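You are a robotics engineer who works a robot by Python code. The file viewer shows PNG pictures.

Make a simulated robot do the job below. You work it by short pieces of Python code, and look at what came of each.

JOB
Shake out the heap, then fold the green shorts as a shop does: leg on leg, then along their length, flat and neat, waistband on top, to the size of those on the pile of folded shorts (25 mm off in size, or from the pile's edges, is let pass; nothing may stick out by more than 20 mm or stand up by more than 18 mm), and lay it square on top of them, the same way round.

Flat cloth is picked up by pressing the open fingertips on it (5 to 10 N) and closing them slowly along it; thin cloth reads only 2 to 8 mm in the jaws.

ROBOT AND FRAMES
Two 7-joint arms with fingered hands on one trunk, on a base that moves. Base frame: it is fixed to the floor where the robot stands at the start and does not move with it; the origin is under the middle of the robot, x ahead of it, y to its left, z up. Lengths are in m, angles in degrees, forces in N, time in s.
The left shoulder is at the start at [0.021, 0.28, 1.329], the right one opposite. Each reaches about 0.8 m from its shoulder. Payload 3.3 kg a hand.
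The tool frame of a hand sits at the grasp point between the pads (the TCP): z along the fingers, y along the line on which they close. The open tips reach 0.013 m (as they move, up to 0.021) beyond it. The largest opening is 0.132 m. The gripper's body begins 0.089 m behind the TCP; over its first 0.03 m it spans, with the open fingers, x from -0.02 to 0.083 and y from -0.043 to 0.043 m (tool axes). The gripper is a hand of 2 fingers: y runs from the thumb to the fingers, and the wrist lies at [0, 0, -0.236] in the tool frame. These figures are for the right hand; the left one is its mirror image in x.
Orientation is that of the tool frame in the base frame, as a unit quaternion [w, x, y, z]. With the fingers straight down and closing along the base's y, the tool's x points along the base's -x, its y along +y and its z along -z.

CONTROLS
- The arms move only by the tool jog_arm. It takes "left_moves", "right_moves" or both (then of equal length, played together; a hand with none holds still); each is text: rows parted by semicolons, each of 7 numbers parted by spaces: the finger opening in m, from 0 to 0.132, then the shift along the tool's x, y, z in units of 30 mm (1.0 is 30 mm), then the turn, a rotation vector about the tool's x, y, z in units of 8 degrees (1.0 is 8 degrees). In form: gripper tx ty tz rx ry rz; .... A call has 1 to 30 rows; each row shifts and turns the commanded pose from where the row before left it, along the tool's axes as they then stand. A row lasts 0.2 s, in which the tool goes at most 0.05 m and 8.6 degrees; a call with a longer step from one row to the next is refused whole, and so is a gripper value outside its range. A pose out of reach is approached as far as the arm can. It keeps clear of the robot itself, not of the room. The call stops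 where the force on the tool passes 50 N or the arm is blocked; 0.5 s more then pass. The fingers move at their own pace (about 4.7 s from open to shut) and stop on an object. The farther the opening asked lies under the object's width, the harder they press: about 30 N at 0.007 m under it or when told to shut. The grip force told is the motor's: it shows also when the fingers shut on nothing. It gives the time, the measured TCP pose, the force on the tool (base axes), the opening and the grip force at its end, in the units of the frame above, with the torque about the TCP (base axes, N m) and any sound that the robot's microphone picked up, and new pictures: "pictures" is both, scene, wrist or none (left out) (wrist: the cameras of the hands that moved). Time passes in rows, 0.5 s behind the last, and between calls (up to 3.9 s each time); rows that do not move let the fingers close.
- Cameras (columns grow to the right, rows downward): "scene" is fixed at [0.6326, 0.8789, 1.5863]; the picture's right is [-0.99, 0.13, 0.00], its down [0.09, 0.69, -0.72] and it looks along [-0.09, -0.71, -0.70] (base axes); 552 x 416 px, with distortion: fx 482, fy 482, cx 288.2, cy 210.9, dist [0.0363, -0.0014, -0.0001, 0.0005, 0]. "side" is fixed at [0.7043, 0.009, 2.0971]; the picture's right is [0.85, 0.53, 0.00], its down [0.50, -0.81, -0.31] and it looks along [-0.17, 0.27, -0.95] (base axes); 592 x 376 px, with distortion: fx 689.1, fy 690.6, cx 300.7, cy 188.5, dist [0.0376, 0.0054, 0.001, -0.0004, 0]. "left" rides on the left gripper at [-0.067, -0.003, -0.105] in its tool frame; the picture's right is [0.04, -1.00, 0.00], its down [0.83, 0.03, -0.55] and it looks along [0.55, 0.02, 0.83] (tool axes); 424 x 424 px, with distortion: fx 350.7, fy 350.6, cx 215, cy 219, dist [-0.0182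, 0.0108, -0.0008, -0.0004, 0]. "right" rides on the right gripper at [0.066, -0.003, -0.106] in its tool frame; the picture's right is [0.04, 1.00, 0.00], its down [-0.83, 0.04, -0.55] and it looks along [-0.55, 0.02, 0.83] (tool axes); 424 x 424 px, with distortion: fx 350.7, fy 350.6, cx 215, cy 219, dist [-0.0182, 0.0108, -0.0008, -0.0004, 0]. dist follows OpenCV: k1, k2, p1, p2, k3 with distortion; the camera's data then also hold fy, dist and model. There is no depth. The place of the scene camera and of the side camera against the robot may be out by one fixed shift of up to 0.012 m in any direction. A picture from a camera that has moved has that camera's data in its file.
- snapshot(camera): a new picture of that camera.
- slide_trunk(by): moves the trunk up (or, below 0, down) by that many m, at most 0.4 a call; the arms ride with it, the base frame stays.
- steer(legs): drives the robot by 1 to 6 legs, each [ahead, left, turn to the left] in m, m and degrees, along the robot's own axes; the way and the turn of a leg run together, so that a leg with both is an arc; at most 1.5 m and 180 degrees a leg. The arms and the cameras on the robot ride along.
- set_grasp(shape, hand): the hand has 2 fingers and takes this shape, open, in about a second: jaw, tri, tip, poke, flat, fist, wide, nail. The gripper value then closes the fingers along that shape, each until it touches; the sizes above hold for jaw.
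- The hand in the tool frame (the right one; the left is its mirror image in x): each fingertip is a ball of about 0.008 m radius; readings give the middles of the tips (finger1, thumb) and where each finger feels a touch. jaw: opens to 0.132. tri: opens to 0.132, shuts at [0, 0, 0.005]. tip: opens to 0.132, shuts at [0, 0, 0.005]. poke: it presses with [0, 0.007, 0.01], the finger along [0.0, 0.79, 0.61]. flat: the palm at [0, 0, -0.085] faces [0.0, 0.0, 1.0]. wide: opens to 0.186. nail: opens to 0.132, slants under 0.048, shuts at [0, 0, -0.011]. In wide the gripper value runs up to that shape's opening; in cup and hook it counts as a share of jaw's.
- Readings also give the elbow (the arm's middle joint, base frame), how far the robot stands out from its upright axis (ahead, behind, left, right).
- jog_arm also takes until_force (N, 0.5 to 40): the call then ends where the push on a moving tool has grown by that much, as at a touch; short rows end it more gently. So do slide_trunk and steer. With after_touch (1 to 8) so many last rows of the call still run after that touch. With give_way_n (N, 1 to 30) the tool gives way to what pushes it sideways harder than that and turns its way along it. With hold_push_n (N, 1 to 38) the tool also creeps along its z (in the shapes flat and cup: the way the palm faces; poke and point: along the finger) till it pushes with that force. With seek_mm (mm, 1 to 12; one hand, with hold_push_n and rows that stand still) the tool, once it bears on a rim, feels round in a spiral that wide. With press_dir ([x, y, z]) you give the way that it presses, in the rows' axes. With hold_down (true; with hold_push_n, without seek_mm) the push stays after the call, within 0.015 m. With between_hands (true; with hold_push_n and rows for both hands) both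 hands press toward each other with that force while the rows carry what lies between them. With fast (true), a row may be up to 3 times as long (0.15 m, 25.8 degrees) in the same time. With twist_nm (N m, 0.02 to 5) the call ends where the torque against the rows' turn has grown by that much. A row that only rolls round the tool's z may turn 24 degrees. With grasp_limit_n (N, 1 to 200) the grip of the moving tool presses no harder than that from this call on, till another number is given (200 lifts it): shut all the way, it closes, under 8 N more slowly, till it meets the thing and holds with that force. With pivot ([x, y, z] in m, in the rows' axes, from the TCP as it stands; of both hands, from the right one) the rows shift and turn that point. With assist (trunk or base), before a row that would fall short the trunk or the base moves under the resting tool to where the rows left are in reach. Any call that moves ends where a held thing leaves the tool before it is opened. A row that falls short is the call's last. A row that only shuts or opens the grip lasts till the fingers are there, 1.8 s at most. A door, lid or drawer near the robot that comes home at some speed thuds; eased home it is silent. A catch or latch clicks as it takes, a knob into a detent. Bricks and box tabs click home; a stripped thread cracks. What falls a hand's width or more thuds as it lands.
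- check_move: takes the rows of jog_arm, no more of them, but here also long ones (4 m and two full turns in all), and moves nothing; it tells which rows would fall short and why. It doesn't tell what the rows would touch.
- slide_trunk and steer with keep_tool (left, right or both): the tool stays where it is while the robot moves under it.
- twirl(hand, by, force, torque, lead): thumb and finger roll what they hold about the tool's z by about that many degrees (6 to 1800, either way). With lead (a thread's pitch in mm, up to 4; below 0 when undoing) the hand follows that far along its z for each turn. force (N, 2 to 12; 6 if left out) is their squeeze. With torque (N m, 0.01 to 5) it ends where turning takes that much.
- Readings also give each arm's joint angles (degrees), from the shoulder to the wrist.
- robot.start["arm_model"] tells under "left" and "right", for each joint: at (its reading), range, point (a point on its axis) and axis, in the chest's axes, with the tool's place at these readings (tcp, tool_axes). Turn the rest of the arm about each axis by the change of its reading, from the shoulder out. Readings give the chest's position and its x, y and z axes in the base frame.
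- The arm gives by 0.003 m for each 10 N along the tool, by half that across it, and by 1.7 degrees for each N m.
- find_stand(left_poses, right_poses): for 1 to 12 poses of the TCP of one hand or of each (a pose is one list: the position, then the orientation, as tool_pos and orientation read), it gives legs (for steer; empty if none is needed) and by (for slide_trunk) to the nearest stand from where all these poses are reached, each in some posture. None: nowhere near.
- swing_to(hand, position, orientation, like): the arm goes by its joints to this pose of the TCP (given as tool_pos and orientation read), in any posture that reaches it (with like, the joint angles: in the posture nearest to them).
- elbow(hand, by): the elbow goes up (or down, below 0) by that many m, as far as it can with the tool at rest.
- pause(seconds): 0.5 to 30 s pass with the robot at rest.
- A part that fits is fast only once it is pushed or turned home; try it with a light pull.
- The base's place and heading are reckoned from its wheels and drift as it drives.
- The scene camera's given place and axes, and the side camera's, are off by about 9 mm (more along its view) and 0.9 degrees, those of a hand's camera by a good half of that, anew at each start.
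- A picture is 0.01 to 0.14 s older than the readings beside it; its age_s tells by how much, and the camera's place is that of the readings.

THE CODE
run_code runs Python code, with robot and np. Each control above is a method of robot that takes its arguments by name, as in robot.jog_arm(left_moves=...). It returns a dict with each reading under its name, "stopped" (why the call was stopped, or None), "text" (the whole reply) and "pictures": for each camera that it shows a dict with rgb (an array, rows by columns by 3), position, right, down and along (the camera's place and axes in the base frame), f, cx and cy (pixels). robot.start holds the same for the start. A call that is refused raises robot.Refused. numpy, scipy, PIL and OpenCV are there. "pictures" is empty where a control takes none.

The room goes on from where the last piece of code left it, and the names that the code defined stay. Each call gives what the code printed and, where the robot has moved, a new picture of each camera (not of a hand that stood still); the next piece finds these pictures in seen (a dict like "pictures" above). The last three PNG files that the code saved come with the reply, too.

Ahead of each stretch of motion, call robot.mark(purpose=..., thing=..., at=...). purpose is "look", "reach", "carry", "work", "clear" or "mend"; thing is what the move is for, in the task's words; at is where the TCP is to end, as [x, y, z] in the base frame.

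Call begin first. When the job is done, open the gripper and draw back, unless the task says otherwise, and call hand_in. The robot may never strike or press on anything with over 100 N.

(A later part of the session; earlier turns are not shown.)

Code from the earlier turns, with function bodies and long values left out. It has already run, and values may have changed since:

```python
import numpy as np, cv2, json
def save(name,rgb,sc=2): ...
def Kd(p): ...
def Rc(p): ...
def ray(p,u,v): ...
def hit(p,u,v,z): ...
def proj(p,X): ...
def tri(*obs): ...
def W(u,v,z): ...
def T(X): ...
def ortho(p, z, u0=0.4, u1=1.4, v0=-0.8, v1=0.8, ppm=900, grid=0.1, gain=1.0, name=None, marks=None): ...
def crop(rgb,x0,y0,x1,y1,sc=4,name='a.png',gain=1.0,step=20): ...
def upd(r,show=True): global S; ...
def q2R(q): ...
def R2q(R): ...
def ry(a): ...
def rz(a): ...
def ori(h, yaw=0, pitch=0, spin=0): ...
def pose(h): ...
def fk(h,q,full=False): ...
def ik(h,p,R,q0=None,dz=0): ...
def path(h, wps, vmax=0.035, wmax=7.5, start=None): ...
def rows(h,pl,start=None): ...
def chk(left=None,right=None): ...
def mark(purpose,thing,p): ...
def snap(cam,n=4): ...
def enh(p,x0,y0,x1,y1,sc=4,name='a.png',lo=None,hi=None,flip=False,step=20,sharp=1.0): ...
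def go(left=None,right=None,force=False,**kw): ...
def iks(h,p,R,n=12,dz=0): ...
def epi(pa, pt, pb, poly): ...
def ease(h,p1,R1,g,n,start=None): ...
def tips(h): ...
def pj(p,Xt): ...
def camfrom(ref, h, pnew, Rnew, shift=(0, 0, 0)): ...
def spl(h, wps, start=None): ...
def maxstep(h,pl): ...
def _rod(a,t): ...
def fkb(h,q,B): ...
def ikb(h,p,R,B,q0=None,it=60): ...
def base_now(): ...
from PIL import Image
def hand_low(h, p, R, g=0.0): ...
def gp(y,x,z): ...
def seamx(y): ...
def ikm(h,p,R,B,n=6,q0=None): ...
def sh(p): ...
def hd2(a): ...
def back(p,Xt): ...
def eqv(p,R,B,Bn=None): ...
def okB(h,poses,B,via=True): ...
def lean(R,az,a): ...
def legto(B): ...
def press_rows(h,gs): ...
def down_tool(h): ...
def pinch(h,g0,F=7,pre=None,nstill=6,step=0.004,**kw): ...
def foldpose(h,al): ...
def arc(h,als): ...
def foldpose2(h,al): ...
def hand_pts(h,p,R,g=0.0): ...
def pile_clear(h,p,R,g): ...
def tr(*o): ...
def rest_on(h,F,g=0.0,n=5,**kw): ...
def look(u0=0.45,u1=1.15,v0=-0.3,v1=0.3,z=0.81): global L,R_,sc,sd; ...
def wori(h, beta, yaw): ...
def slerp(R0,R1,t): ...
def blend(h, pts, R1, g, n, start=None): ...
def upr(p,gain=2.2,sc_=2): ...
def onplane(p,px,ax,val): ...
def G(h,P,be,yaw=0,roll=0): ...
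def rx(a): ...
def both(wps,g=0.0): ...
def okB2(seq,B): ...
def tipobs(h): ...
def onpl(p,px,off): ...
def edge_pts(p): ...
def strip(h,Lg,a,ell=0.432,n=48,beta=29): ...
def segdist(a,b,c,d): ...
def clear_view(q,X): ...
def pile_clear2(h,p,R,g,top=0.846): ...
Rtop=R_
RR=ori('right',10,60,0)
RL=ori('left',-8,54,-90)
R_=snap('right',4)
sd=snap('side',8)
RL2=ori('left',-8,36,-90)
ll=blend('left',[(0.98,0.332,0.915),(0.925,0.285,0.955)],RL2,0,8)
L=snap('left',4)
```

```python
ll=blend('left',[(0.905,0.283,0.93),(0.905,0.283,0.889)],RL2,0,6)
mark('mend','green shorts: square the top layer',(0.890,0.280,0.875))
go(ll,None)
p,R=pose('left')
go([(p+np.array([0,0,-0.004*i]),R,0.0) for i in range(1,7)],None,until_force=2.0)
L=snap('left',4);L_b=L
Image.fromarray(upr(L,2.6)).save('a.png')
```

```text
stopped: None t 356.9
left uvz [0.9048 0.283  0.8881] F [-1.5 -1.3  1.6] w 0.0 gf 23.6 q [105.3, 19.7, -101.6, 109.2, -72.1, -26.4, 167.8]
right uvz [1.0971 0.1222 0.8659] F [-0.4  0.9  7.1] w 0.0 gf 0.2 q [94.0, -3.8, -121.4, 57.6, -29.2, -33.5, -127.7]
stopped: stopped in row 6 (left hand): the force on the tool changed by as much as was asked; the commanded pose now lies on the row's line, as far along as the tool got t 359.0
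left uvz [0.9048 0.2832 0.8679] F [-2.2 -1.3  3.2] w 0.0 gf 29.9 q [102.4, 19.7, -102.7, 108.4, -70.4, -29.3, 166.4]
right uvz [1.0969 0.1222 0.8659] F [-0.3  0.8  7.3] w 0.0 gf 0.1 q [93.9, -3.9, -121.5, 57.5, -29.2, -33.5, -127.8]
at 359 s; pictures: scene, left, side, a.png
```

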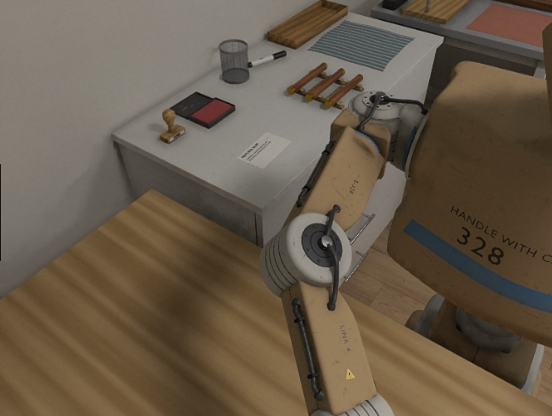

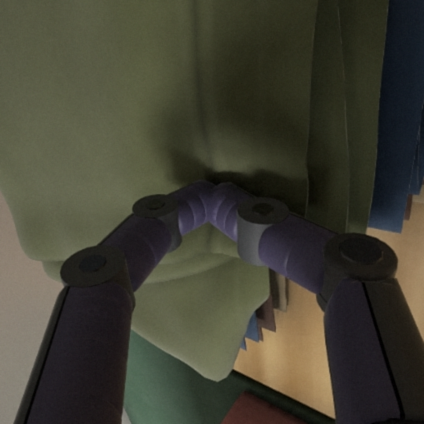

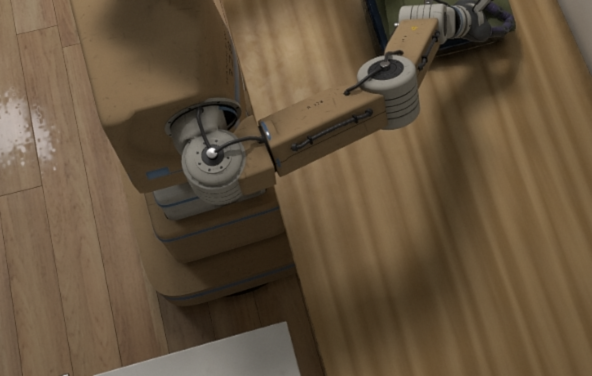

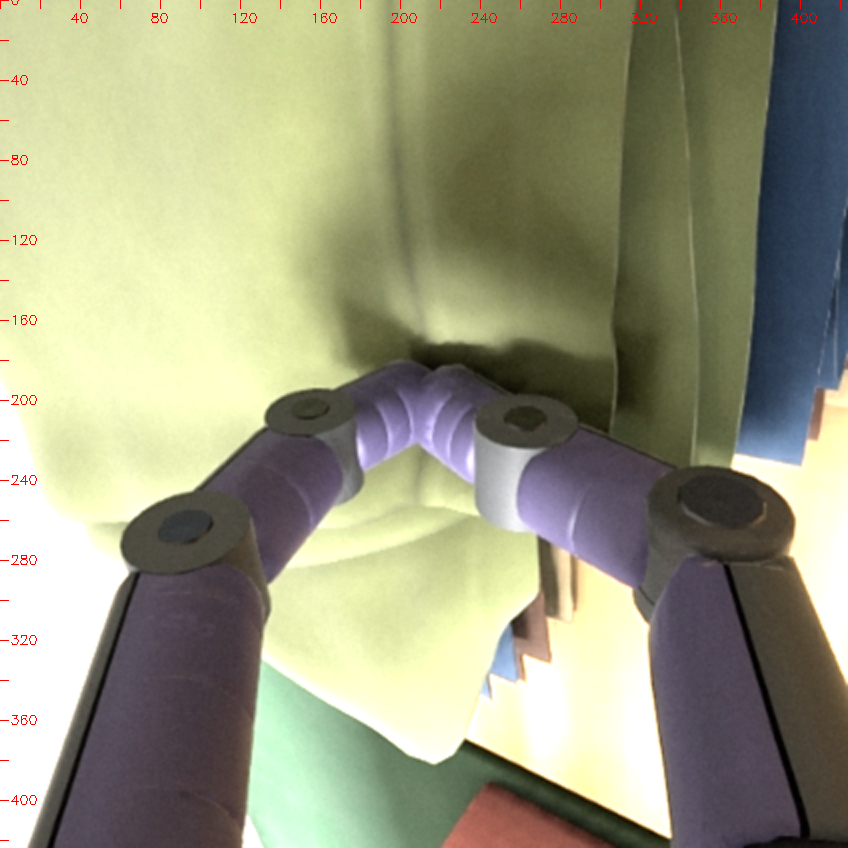

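```python
for px in [(307,150),(347,150),(375,150),(405,200),(315,10),(338,10),(386,10)]:
    print(px,[onplane(L,px,2,z)[:2] for z in (0.846,0.853,0.86)])
p,R=pose('left')
go(ease('left',p+np.array([-0.019,-0.004,0]),R,0,5),None)
L=snap('left',4)
Image.fromarray(upr(L,2.6)).save('a.png')
```

```text
(307, 150) [array([0.8791, 0.2659]), array([0.876 , 0.2632]), array([0.8729, 0.2606])]
(347, 150) [array([0.866, 0.265]), array([0.8638, 0.2624]), array([0.8616, 0.2598])]
(375, 150) [array([0.8579, 0.2644]), array([0.8562, 0.2619]), array([0.8545, 0.2593])]
(405, 200) [array([0.8484, 0.2795]), array([0.8473, 0.2759]), array([0.8463, 0.2723])]
(315, 10) [array([0.8756, 0.2259]), array([0.8727, 0.2259]), array([0.8699, 0.2259])]
(338, 10) [array([0.8693, 0.2268]), array([0.8668, 0.2267]), array([0.8644, 0.2266])]
(386, 10) [array([0.8574, 0.2285]), array([0.8558, 0.2283]), array([0.8541, 0.2281])]
stopped: None t 365.0
left uvz [0.8862 0.279  0.8677] F [-0.6 -1.   2.3] w 0.0 gf 29.9 q [102.7, 18.8, -102.4, 113.0, -73.6, -30.6, 172.5]
right uvz [1.0969 0.1222 0.8659] F [-0.7  0.7  7.3] w 0.0 gf 0.1 q [93.9, -3.8, -121.4, 57.6, -29.2, -33.5, -127.7]
at 365 s; pictures: scene, left, side, a.png
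```

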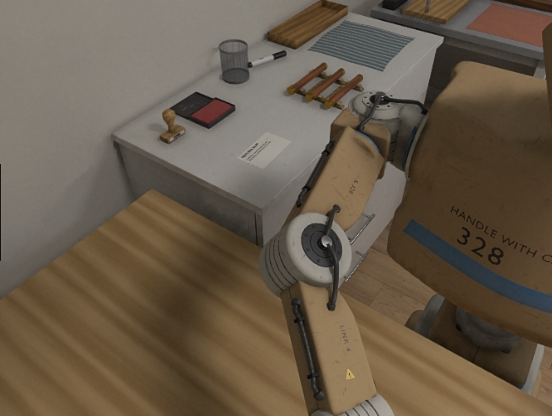

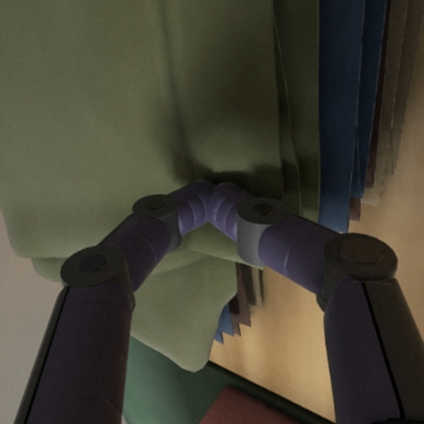

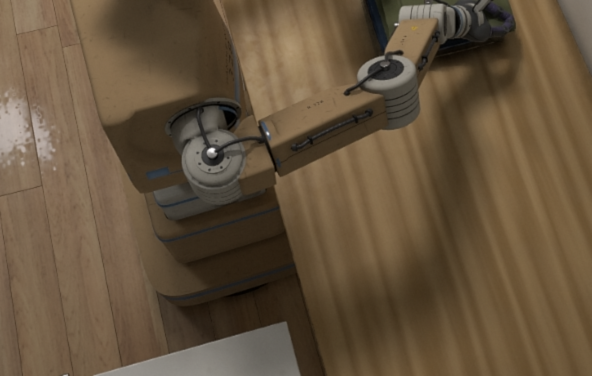

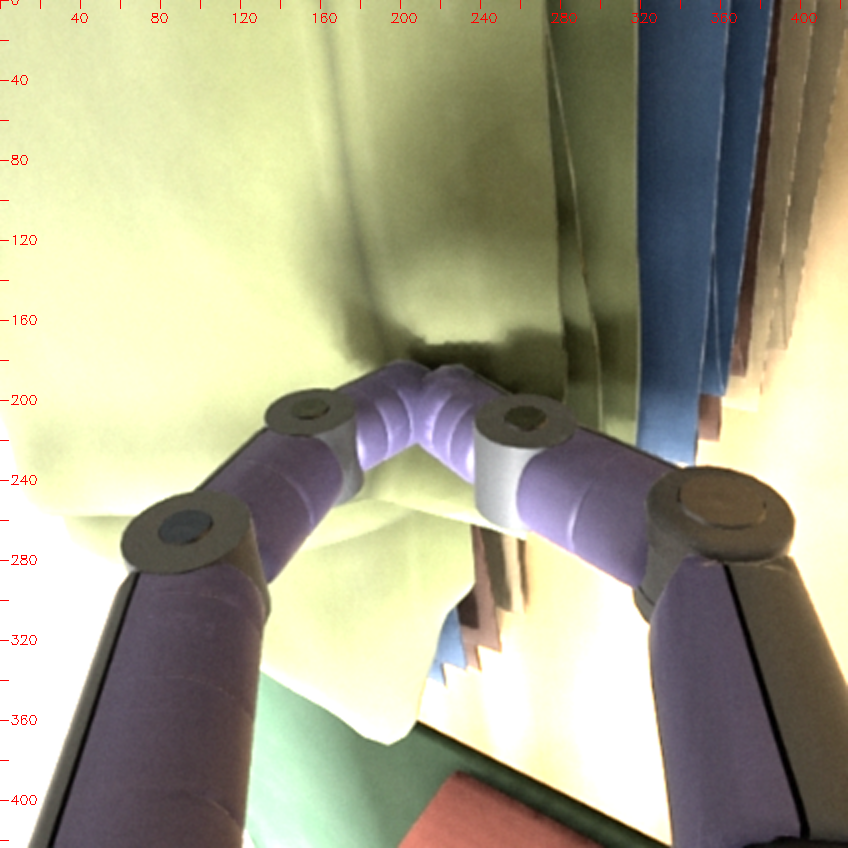

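```python
p,R=pose('left')
ll=ease('left',p+np.array([-0.010,-0.001,-0.0012]),R,0,4)
ll+=blend('left',[ll[-1][0]+np.array([0,0,0.04]),(0.885,0.285,0.93)],R,0,6,start=ll[-1])
chk(ll,None)
go(ll,None)
L=snap('left',4)
rr=blend('right',[(1.097,0.122,0.90),(1.085,0.140,0.915)],RR,0,6)
mark('clear','green shorts: lift from the fold',(1.085,0.140,0.915))
go(None,rr)
R_=snap('right',4);R1=R_;sd=snap('side',8)
Image.fromarray(np.hstack([upr(L,2.4),upr(R_,2.2)])).save('a.png')
ortho(sd,0.865,0.78,1.18,0.0,0.30,ppm=2200,gain=2.0,name='b.png',grid=0.05)
```

```text
every row is in reach
left fingertips at the last pose, as now bent (base frame): [[0.398, 0.85, 0.928], [0.391, 0.844, 0.926]]
stopped: None t 372.2
left uvz [0.8851 0.2848 0.9299] F [-1.3 -1.4  1.4] w 0.0 gf 2.8 q [105.4, 21.0, -90.3, 114.9, -84.9, -23.5, 173.2]
right uvz [1.0969 0.122  0.8659] F [-0.6  0.2  7.4] w 0.0 gf 0.0 q [93.9, -3.9, -121.5, 57.5, -29.2, -33.5, -127.8]
stopped: None t 374.6
left uvz [0.8853 0.2847 0.9296] F [-1.2 -1.4  1.4] w 0.0003 gf 2.9 q [105.4, 21.0, -90.3, 115.1, -85.0, -23.5, 173.5]
right uvz [1.0845 0.1392 0.9118] F [ 0.1 -0.3 -0.2] w 0.0 gf 0.1 q [99.5, -4.2, -116.3, 62.6, -38.1, -34.5, -124.1]
at 375 s; pictures: scene, right, left, side, a.png, b.png
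```

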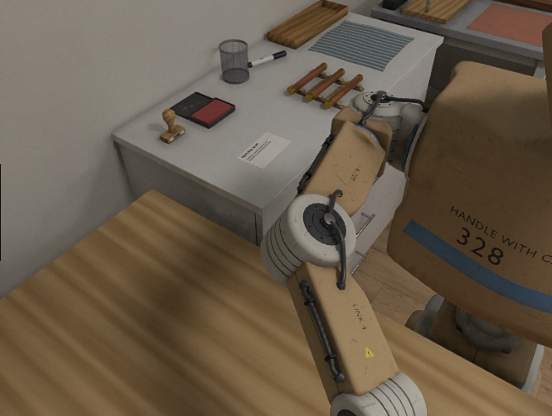

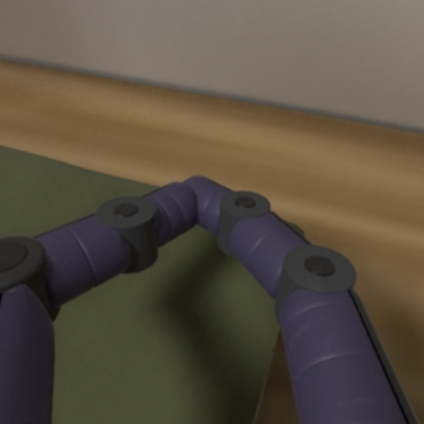

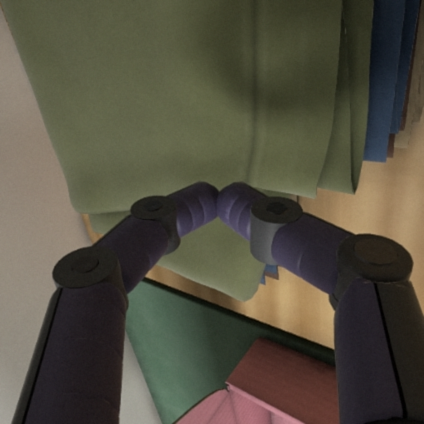

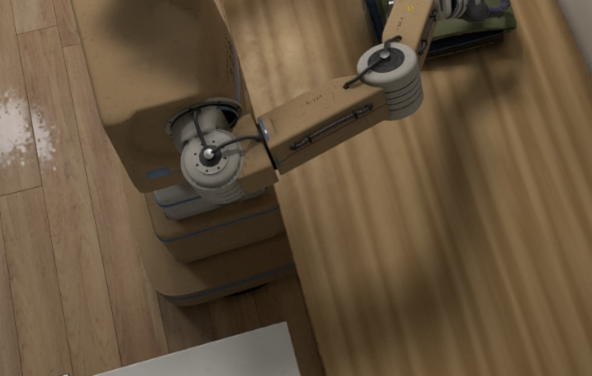

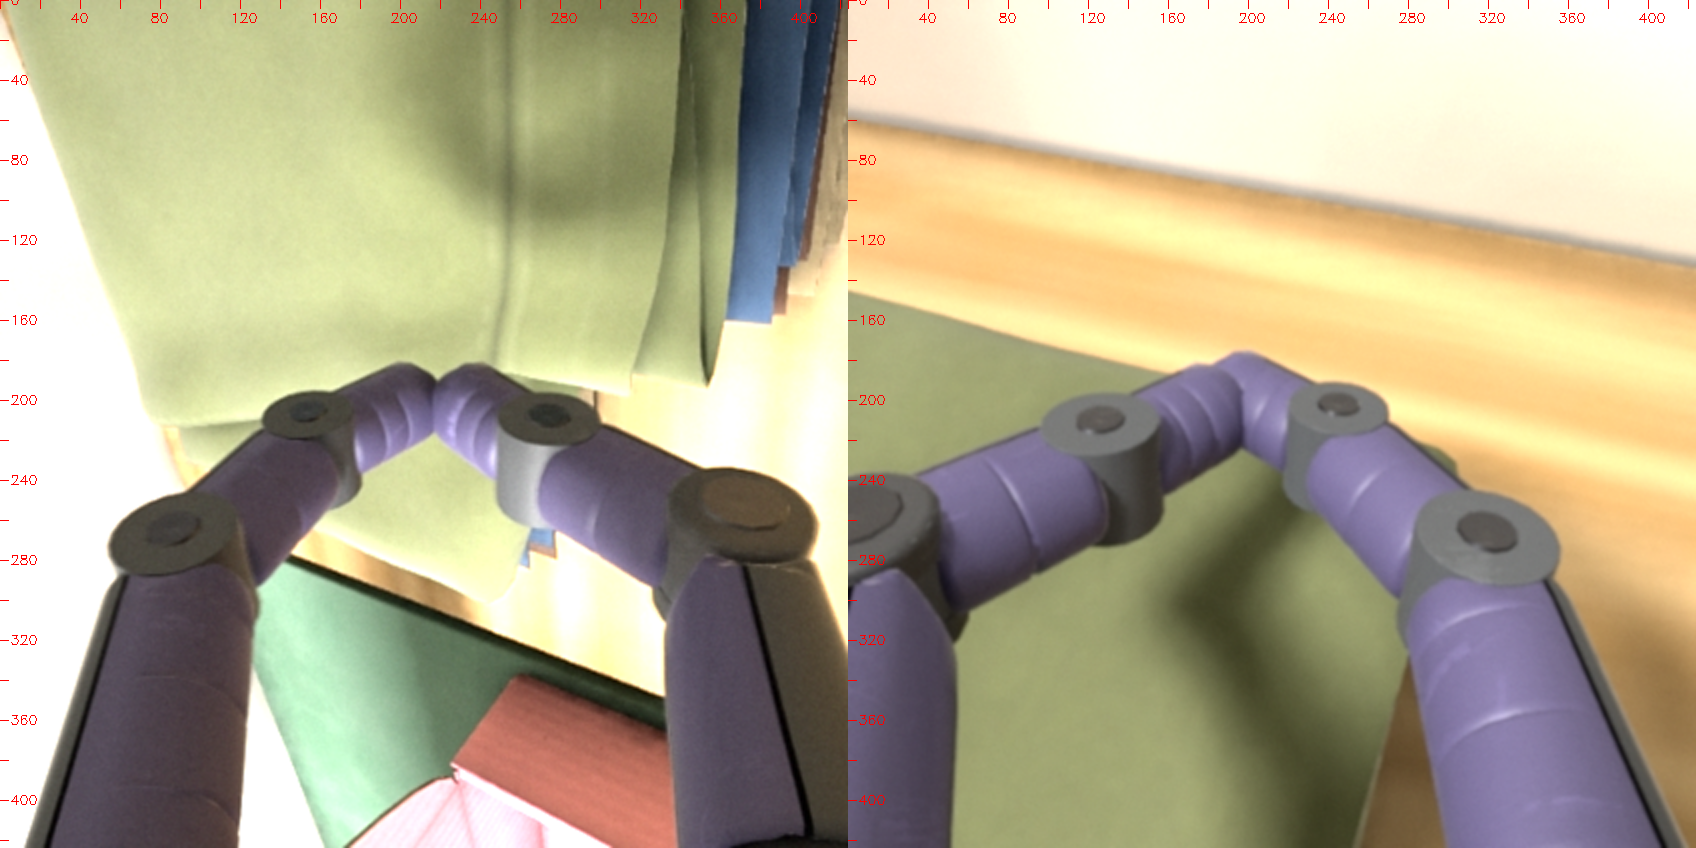

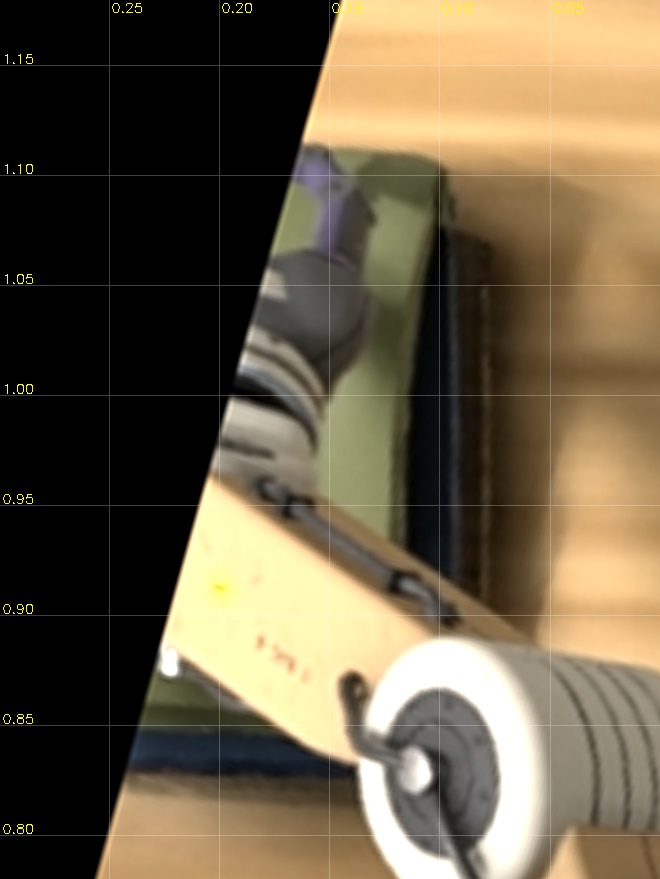

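```python
print(T(np.array(Rtop['position'])),T(np.array(Rtop['along'])))
RR2=ori('right',25,30,0)
tp=(0.935,0.150,1.02)
rr=blend('right',[(1.07,0.14,0.98),tp],RR2,0.132,10)
chk(None,rr)
```

```text
[0.90921158 0.17061932 1.2196    ] [ 0.26290741  0.1058534  -0.959     ]
every row is in reach
right fingertips at the last pose, as now bent (base frame): [[0.522, 0.792, 1.015], [0.516, 0.79, 1.021]]
at 375 s; pictures: scene, side
```

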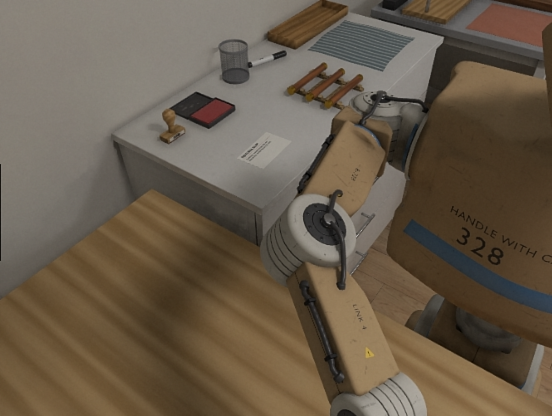

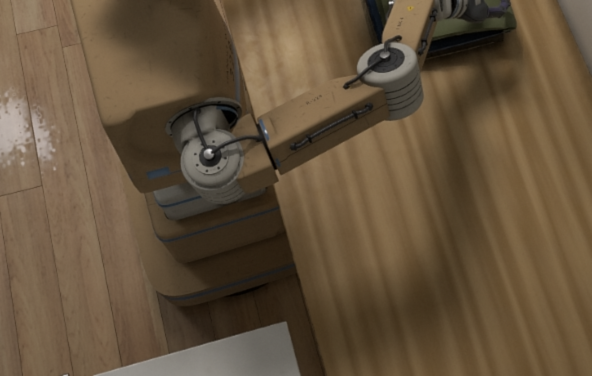

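```python
def sil_rows(p,rows_,x0,x1):
    # left camera: green starts at column x for given row
    a=p['f32'];out=[]
    gr=(a[...,1]-a[...,0])
    for y in rows_:
        g=gr[y-1:y+2,x0:x1].mean(0);i=np.argmax(g>2)
        out.append((x0+i-0.5,y))
    return out
def sil_cols(p,cols,y0,y1):
    a=p['f32'];gr=(a[...,1]-a[...,0]);out=[]
    for x in cols:
        g=gr[y0:y1,max(x-1,0):x+2].mean(1);i=np.argmax(g>1.5);out.append((x,y0+i-0.5))
    return out
print(T(np.array(L['position'])),T(np.array(R1['position'])))
for px in sil_rows(L,range(5,200,20),0,120): print(px,[onplane(L,px,0,u)[1:] for u in (1.11,1.115,1.12)])
for px in sil_cols(R1,range(2,150,20),100,220)+[(297,226)]: print(px,[onplane(R1,px,2,z)[:2] for z in (0.868,0.876,0.884)])
enh(sd,470,0,540,60,sc=12,name='b.png',lo=10,hi=140,step=10)
```

```text
[0.81200077 0.22759947 1.0129    ] [1.02711293 0.13191542 1.0227    ]
(np.float64(10.5), 5) [array([0.1895, 0.8579]), array([0.1888, 0.8553]), array([0.1882, 0.8527])]
(np.float64(26.5), 25) [array([0.2032, 0.8513]), array([0.2027, 0.8486]), array([0.2023, 0.8459])]
(np.float64(24.5), 45) [array([0.2162, 0.8586]), array([0.216, 0.856]), array([0.2159, 0.8534])]
(np.float64(35.5), 65) [array([0.2311, 0.8557]), array([0.2312, 0.8531]), array([0.2313, 0.8505])]
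(np.float64(39.5), 85) [array([0.2459, 0.8585]), array([0.2462, 0.8559]), array([0.2465, 0.8533])]
(np.float64(47.5), 105) [array([0.2619, 0.858 ]), array([0.2625, 0.8554]), array([0.2631, 0.8528])]
(np.float64(51.5), 125) [array([0.2779, 0.861 ]), array([0.2788, 0.8584]), array([0.2796, 0.8559])]
(np.float64(59.5), 145) [array([0.2957, 0.8605]), array([0.2969, 0.858 ]), array([0.298 , 0.8554])]
(np.float64(62.5), 165) [array([0.3128, 0.8646]), array([0.3143, 0.8621]), array([0.3157, 0.8596])]
(np.float64(73.5), 185) [array([0.3337, 0.8615]), array([0.3355, 0.859 ]), array([0.3373, 0.8564])]
(2, np.float64(152.5)) [array([1.1187, 0.2595]), array([1.114 , 0.2529]), array([1.1092, 0.2463])]
(22, np.float64(156.5)) [array([1.1186, 0.2482]), array([1.1138, 0.2422]), array([1.1091, 0.2362])]
(42, np.float64(165.5)) [array([1.1154, 0.2357]), array([1.1109, 0.2303]), array([1.1063, 0.225 ])]
(62, np.float64(186.5)) [array([1.1055, 0.2207]), array([1.1015, 0.2161]), array([1.0974, 0.2115])]
(82, np.float64(177.5)) [array([1.1128, 0.2128]), array([1.1084, 0.2086]), array([1.104 , 0.2045])]
(102, np.float64(180.5)) [array([1.1133, 0.2022]), array([1.1088, 0.1986]), array([1.1044, 0.195 ])]
(122, np.float64(181.5)) [array([1.1149, 0.1921]), array([1.1103, 0.189 ]), array([1.1058, 0.1859])]
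(142, np.float64(189.5)) [array([1.1125, 0.1807]), array([1.108 , 0.1782]), array([1.1036, 0.1757])]
(297, 226) [array([1.1085, 0.1007]), array([1.1043, 0.1023]), array([1.1001, 0.1039])]
at 375 s; pictures: b.png
```

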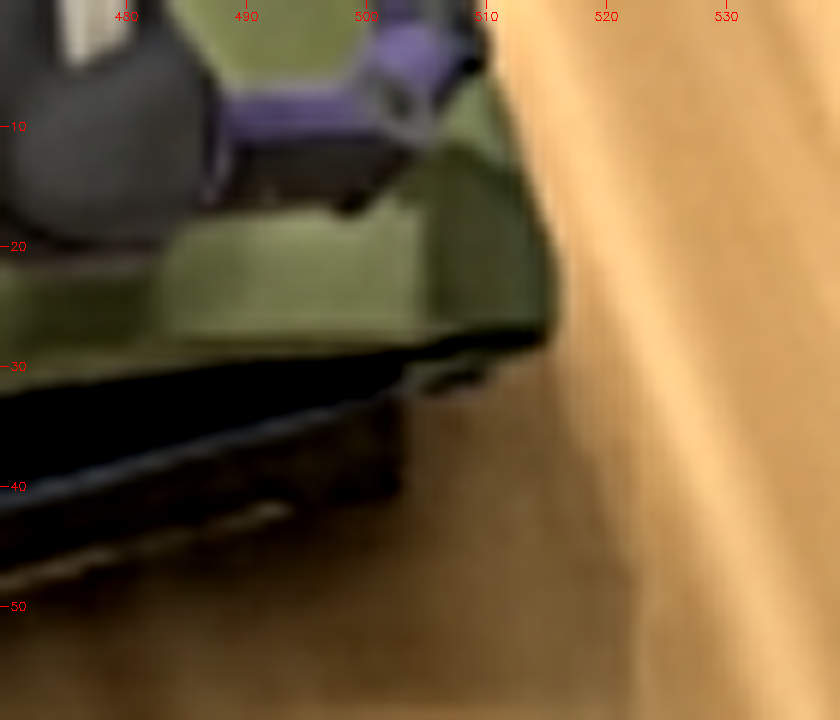

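```python
mark('mend','green shorts: square the upper half',(0.93,0.135,1.02))
upd(robot.set_grasp(shape='jaw',hand='right'))
tp=(0.93,0.135,1.02)
rr=blend('right',[(1.07,0.14,0.98),tp],RR2,0.132,10)
go(None,rr)
R_=snap('right',4);R2=R_;sd=snap('side',8)
Image.fromarray(upr(R_,2.2)).save('a.png')
ortho(R_,0.862,0.80,1.16,0.03,0.42,ppm=2400,gain=2.2,name='b.png',grid=0.05)
```

```text
stopped: None t 375.5
left uvz [0.8853 0.2847 0.9296] F [-1.2 -1.5  1.6] w 0.0003 gf 3.2 q [105.4, 21.0, -90.3, 115.1, -85.0, -23.5, 173.5]
right uvz [1.0846 0.1391 0.9115] F [ 0.1 -0.5 -0.2] w 0.132 gf 0.0 q [99.5, -4.2, -116.3, 62.6, -38.0, -34.5, -124.1]
stopped: None t 378.0
left uvz [0.8852 0.2847 0.9295] F [-1.1 -1.3  1.4] w 0.0006 gf 3.0 q [105.4, 21.0, -90.3, 115.0, -85.0, -23.5, 173.3]
right uvz [0.9302 0.134  1.0204] F [ 0.1 -0.5  0.2] w 0.1311 gf 0.1 q [124.4, 2.6, -100.6, 80.3, -69.2, 7.1, -121.3]
at 378 s; pictures: scene, right, side, a.png, b.png
```

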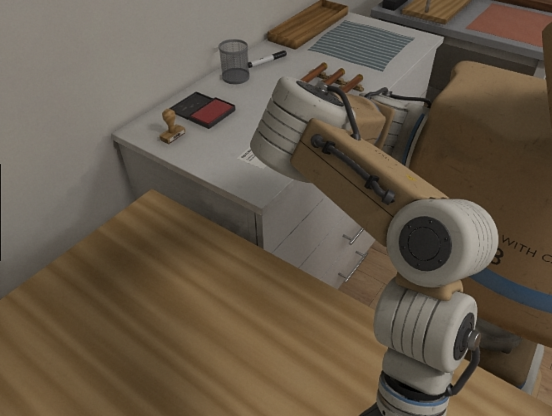

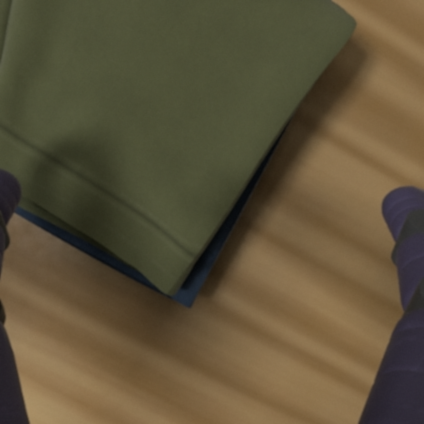

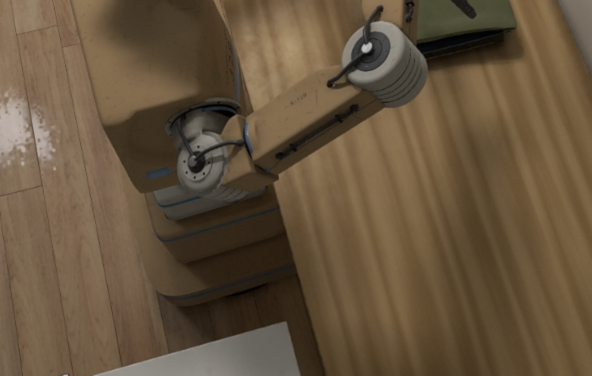

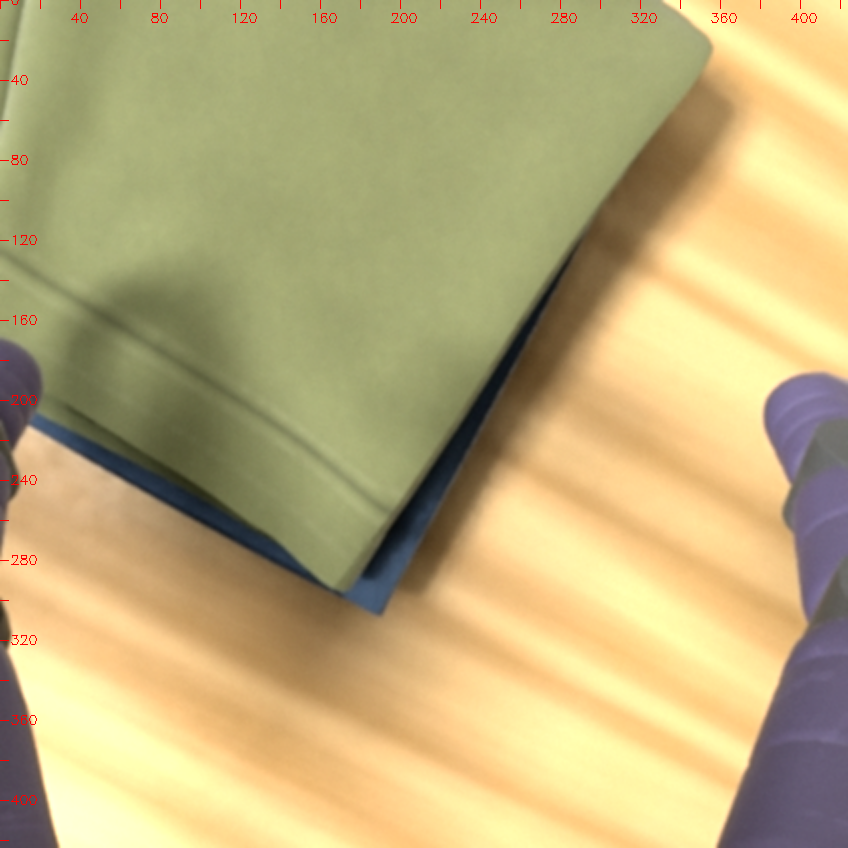

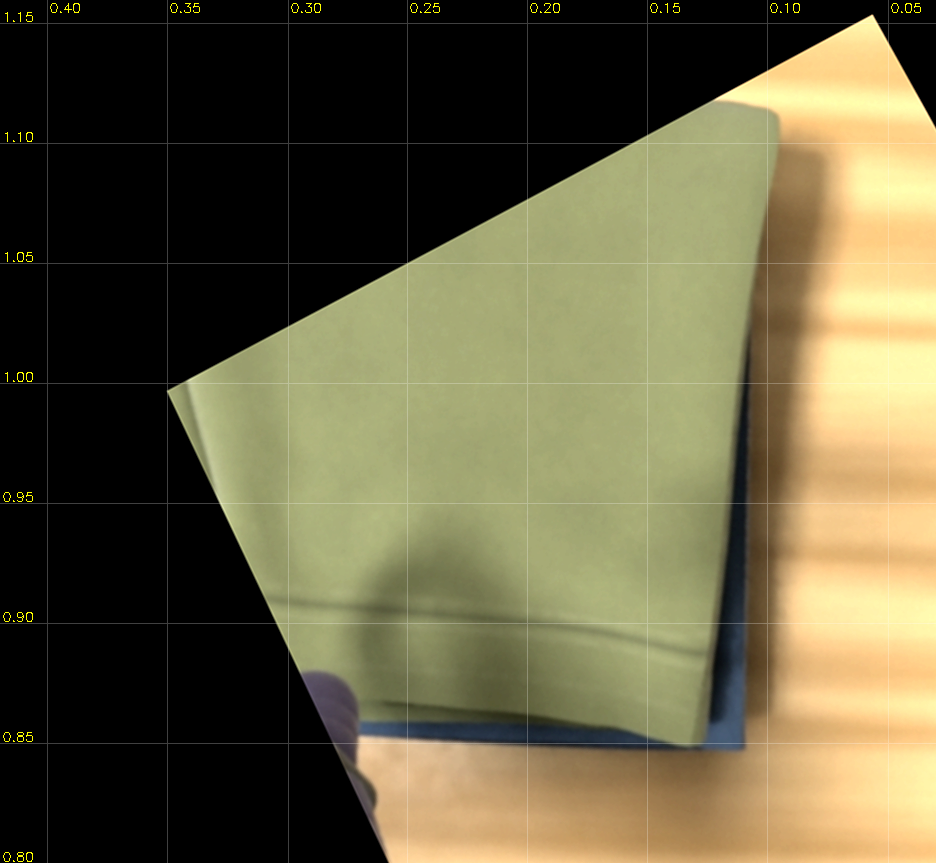

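```python
RR3=ori('right',5,30,0)
tp=(0.884,0.178,0.915)
rr=blend('right',[(0.89,0.165,0.97),tp],RR3,0.035,12)
pl,Rl=pose('left')
ll=blend('left',[(0.865,0.33,0.945)],Rl,0,12)
chk(ll,rr)
mark('mend','green shorts: square the upper half',tp)
go(ll,rr)
R_=snap('right',4);R3=R_;L=snap('left',4);L3=L
Image.fromarray(np.hstack([upr(L,2.4),upr(R_,2.4)])).save('a.png')
```

```text
every row is in reach
left fingertips at the last pose, as now bent (base frame): [[0.35, 0.865, 0.945], [0.34, 0.857, 0.938]]
right fingertips at the last pose, as now bent (base frame): [[0.528, 0.727, 0.91], [0.41, 0.818, 0.91]]
stopped: None t 381.0
left uvz [0.8655 0.3311 0.9448] F [-1.5 -1.3  1.5] w 0.0006 gf 3.3 q [109.1, 30.7, -90.0, 125.0, -85.2, -19.6, 173.9]
right uvz [0.8828 0.1789 0.9152] F [ 0.3 -0.4 -0.2] w 0.0347 gf 0.1 q [115.7, -14.9, -105.3, 80.0, -74.0, -4.6, -87.7]
at 381 s; pictures: scene, right, left, side, a.png
```

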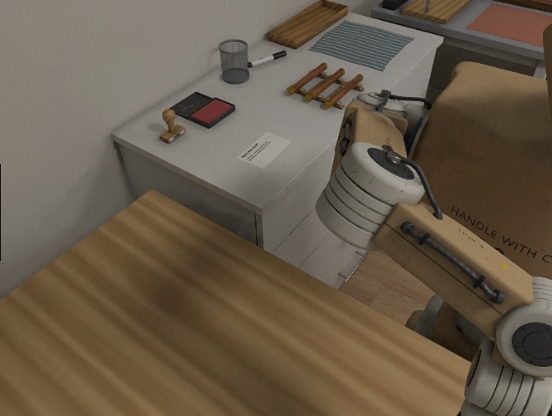

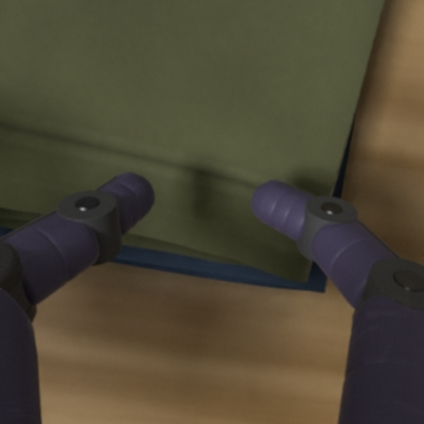

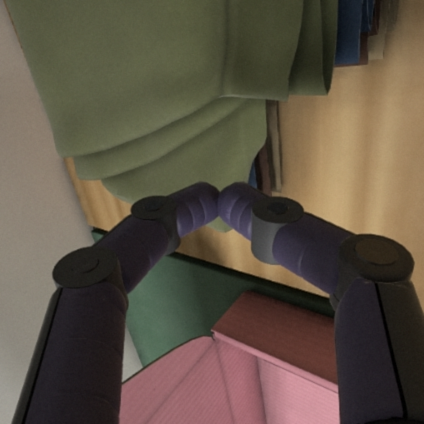

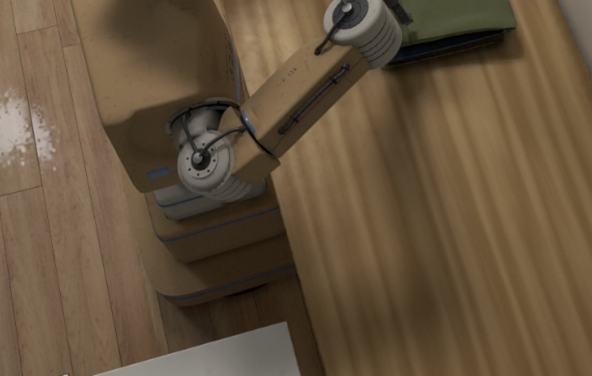

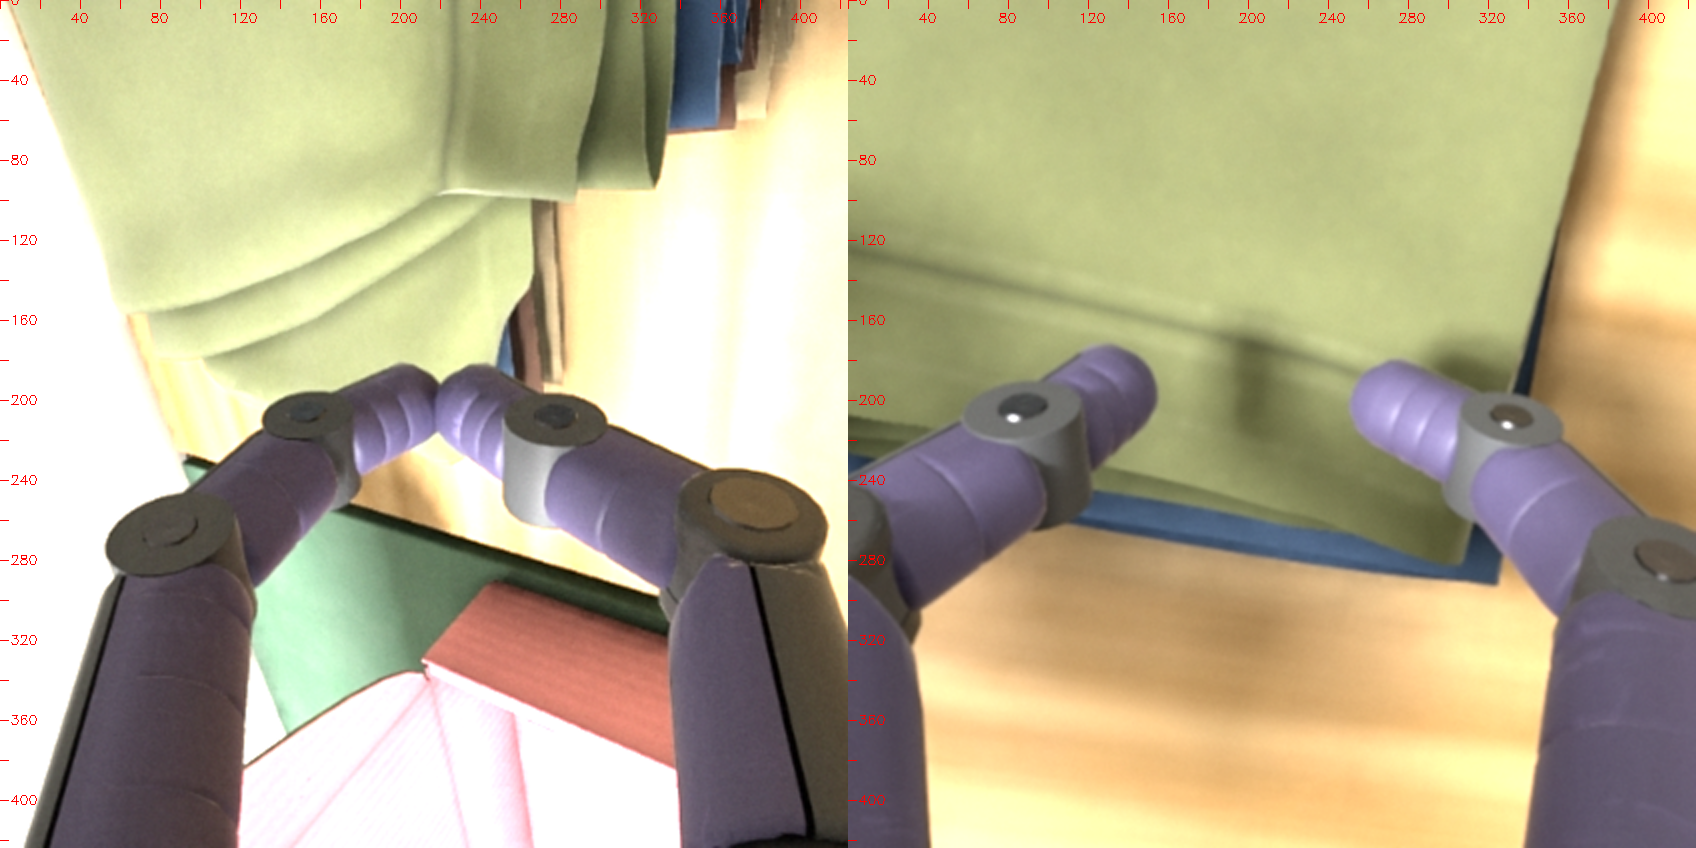

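```python
print('green near right',tr((R2,168,295),(R3,303,282)))
print('blue near right',tr((R2,191,307),(R3,324,292)))
print('top waist left',tr((L,287,101),(L_b,287,101)) if False else '')
enh(R2,130,240,220,320,sc=10,name='a.png',lo=10,hi=120,step=10)
enh(R3,240,220,340,310,sc=9,name='b.png',lo=10,hi=120,step=10)
sd=snap('side',8)
ortho(sd,0.862,0.78,1.18,0.0,0.30,ppm=2200,gain=2.4,name='c.png',grid=0.05)
```

```text
green near right (array([0.8529, 0.1308, 0.8746]), array([0.0002, 0.0002]))
blue near right (array([0.8414, 0.1066, 0.8391]), array([0.0002, 0.0002]))
top waist left
at 381 s; pictures: a.png, b.png, c.png
```

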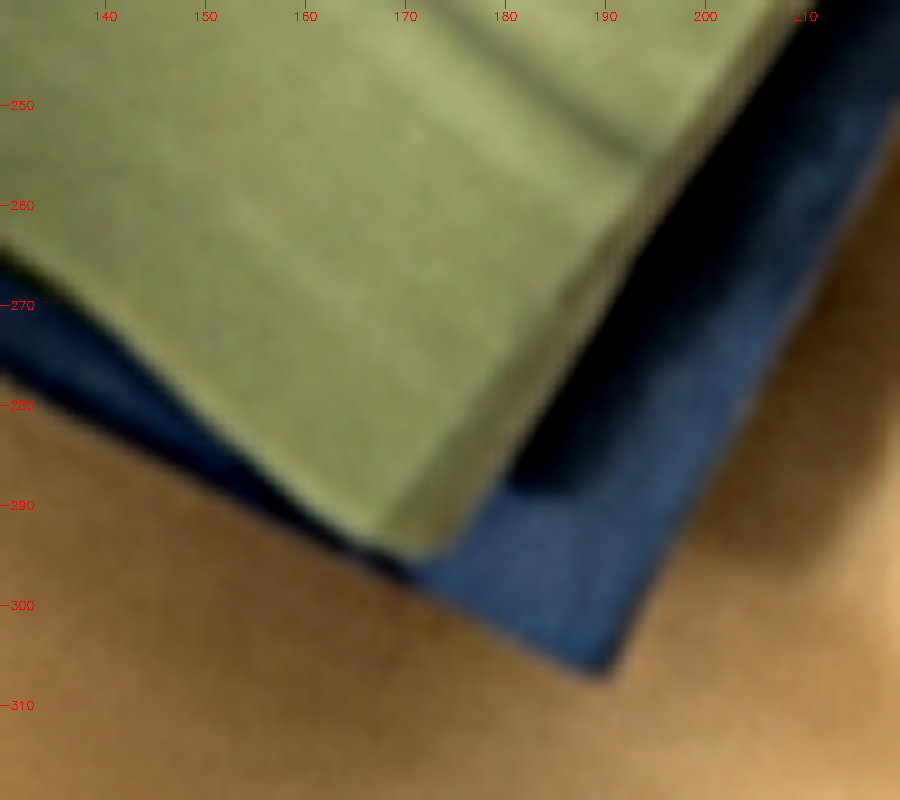

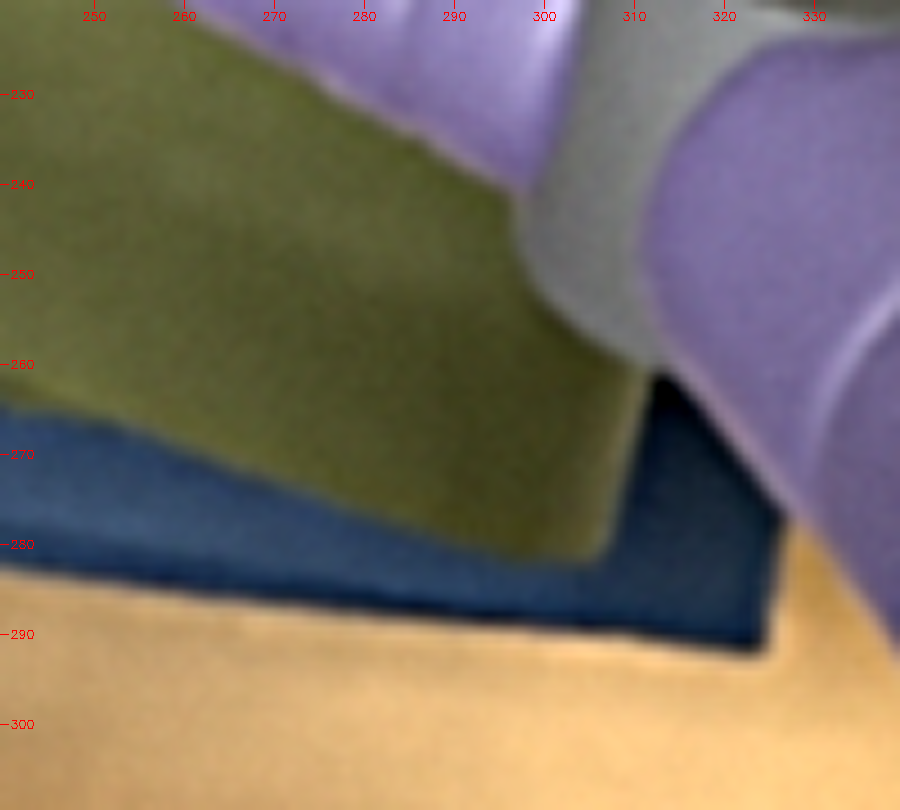

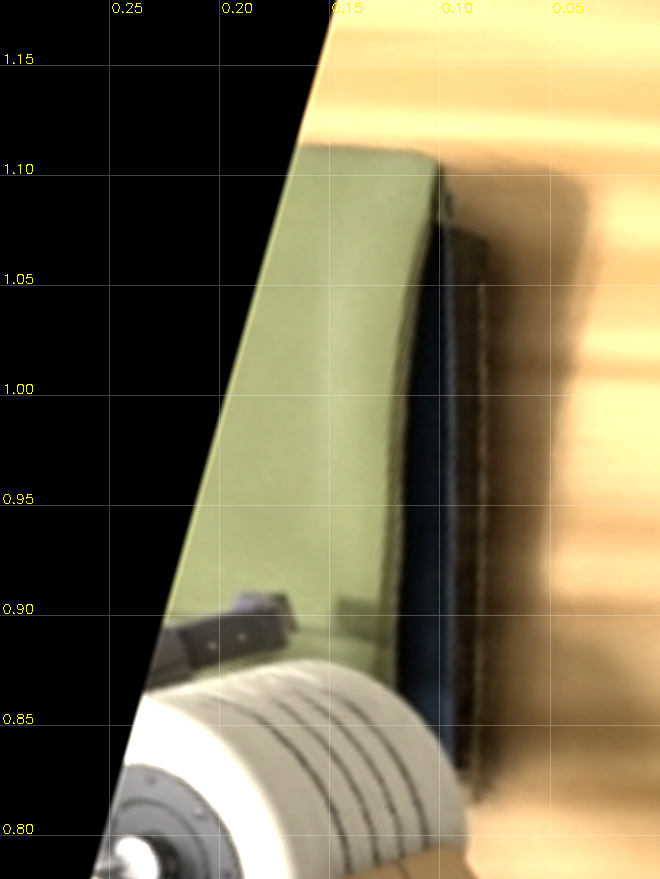

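```python
rr=ease('right',(0.884,0.183,0.880),RR3,0.035,4)
go(None,rr)
p,R=pose('right')
go(None,[(p+np.array([0,0,-0.004*i]),R,0.035) for i in range(1,8)],until_force=3.5)
R_=snap('right',4);L=snap('left',4)
Image.fromarray(np.hstack([upr(L,2.4),upr(R_,2.6)])).save('a.png')
```

```text
stopped: None t 382.2
left uvz [0.8655 0.331  0.9448] F [-1.4 -1.3  1.6] w 0.0 gf 3.1 q [109.0, 30.7, -90.0, 124.9, -85.2, -19.8, 174.0]
right uvz [0.8846 0.183  0.8798] F [ 0.1 -0.4  0. ] w 0.0347 gf 0.2 q [108.7, -16.0, -105.4, 77.4, -74.5, -11.1, -88.6]
stopped: stopped in row 5 (right hand): the force on the tool changed by as much as was asked; the commanded pose now lies on the row's line, as far along as the tool got t 383.6
left uvz [0.8656 0.331  0.9447] F [-1.5 -1.2  1.5] w 0.0006 gf 3.6 q [109.0, 30.7, -90.1, 124.9, -85.1, -19.8, 173.9]
right uvz [0.8839 0.1832 0.8691] F [ 0.4 -0.3  2.6] w 0.0343 gf 0.0 q [107.3, -16.3, -106.3, 77.0, -73.8, -12.0, -88.4]
at 384 s; pictures: scene, right, side, a.png
```

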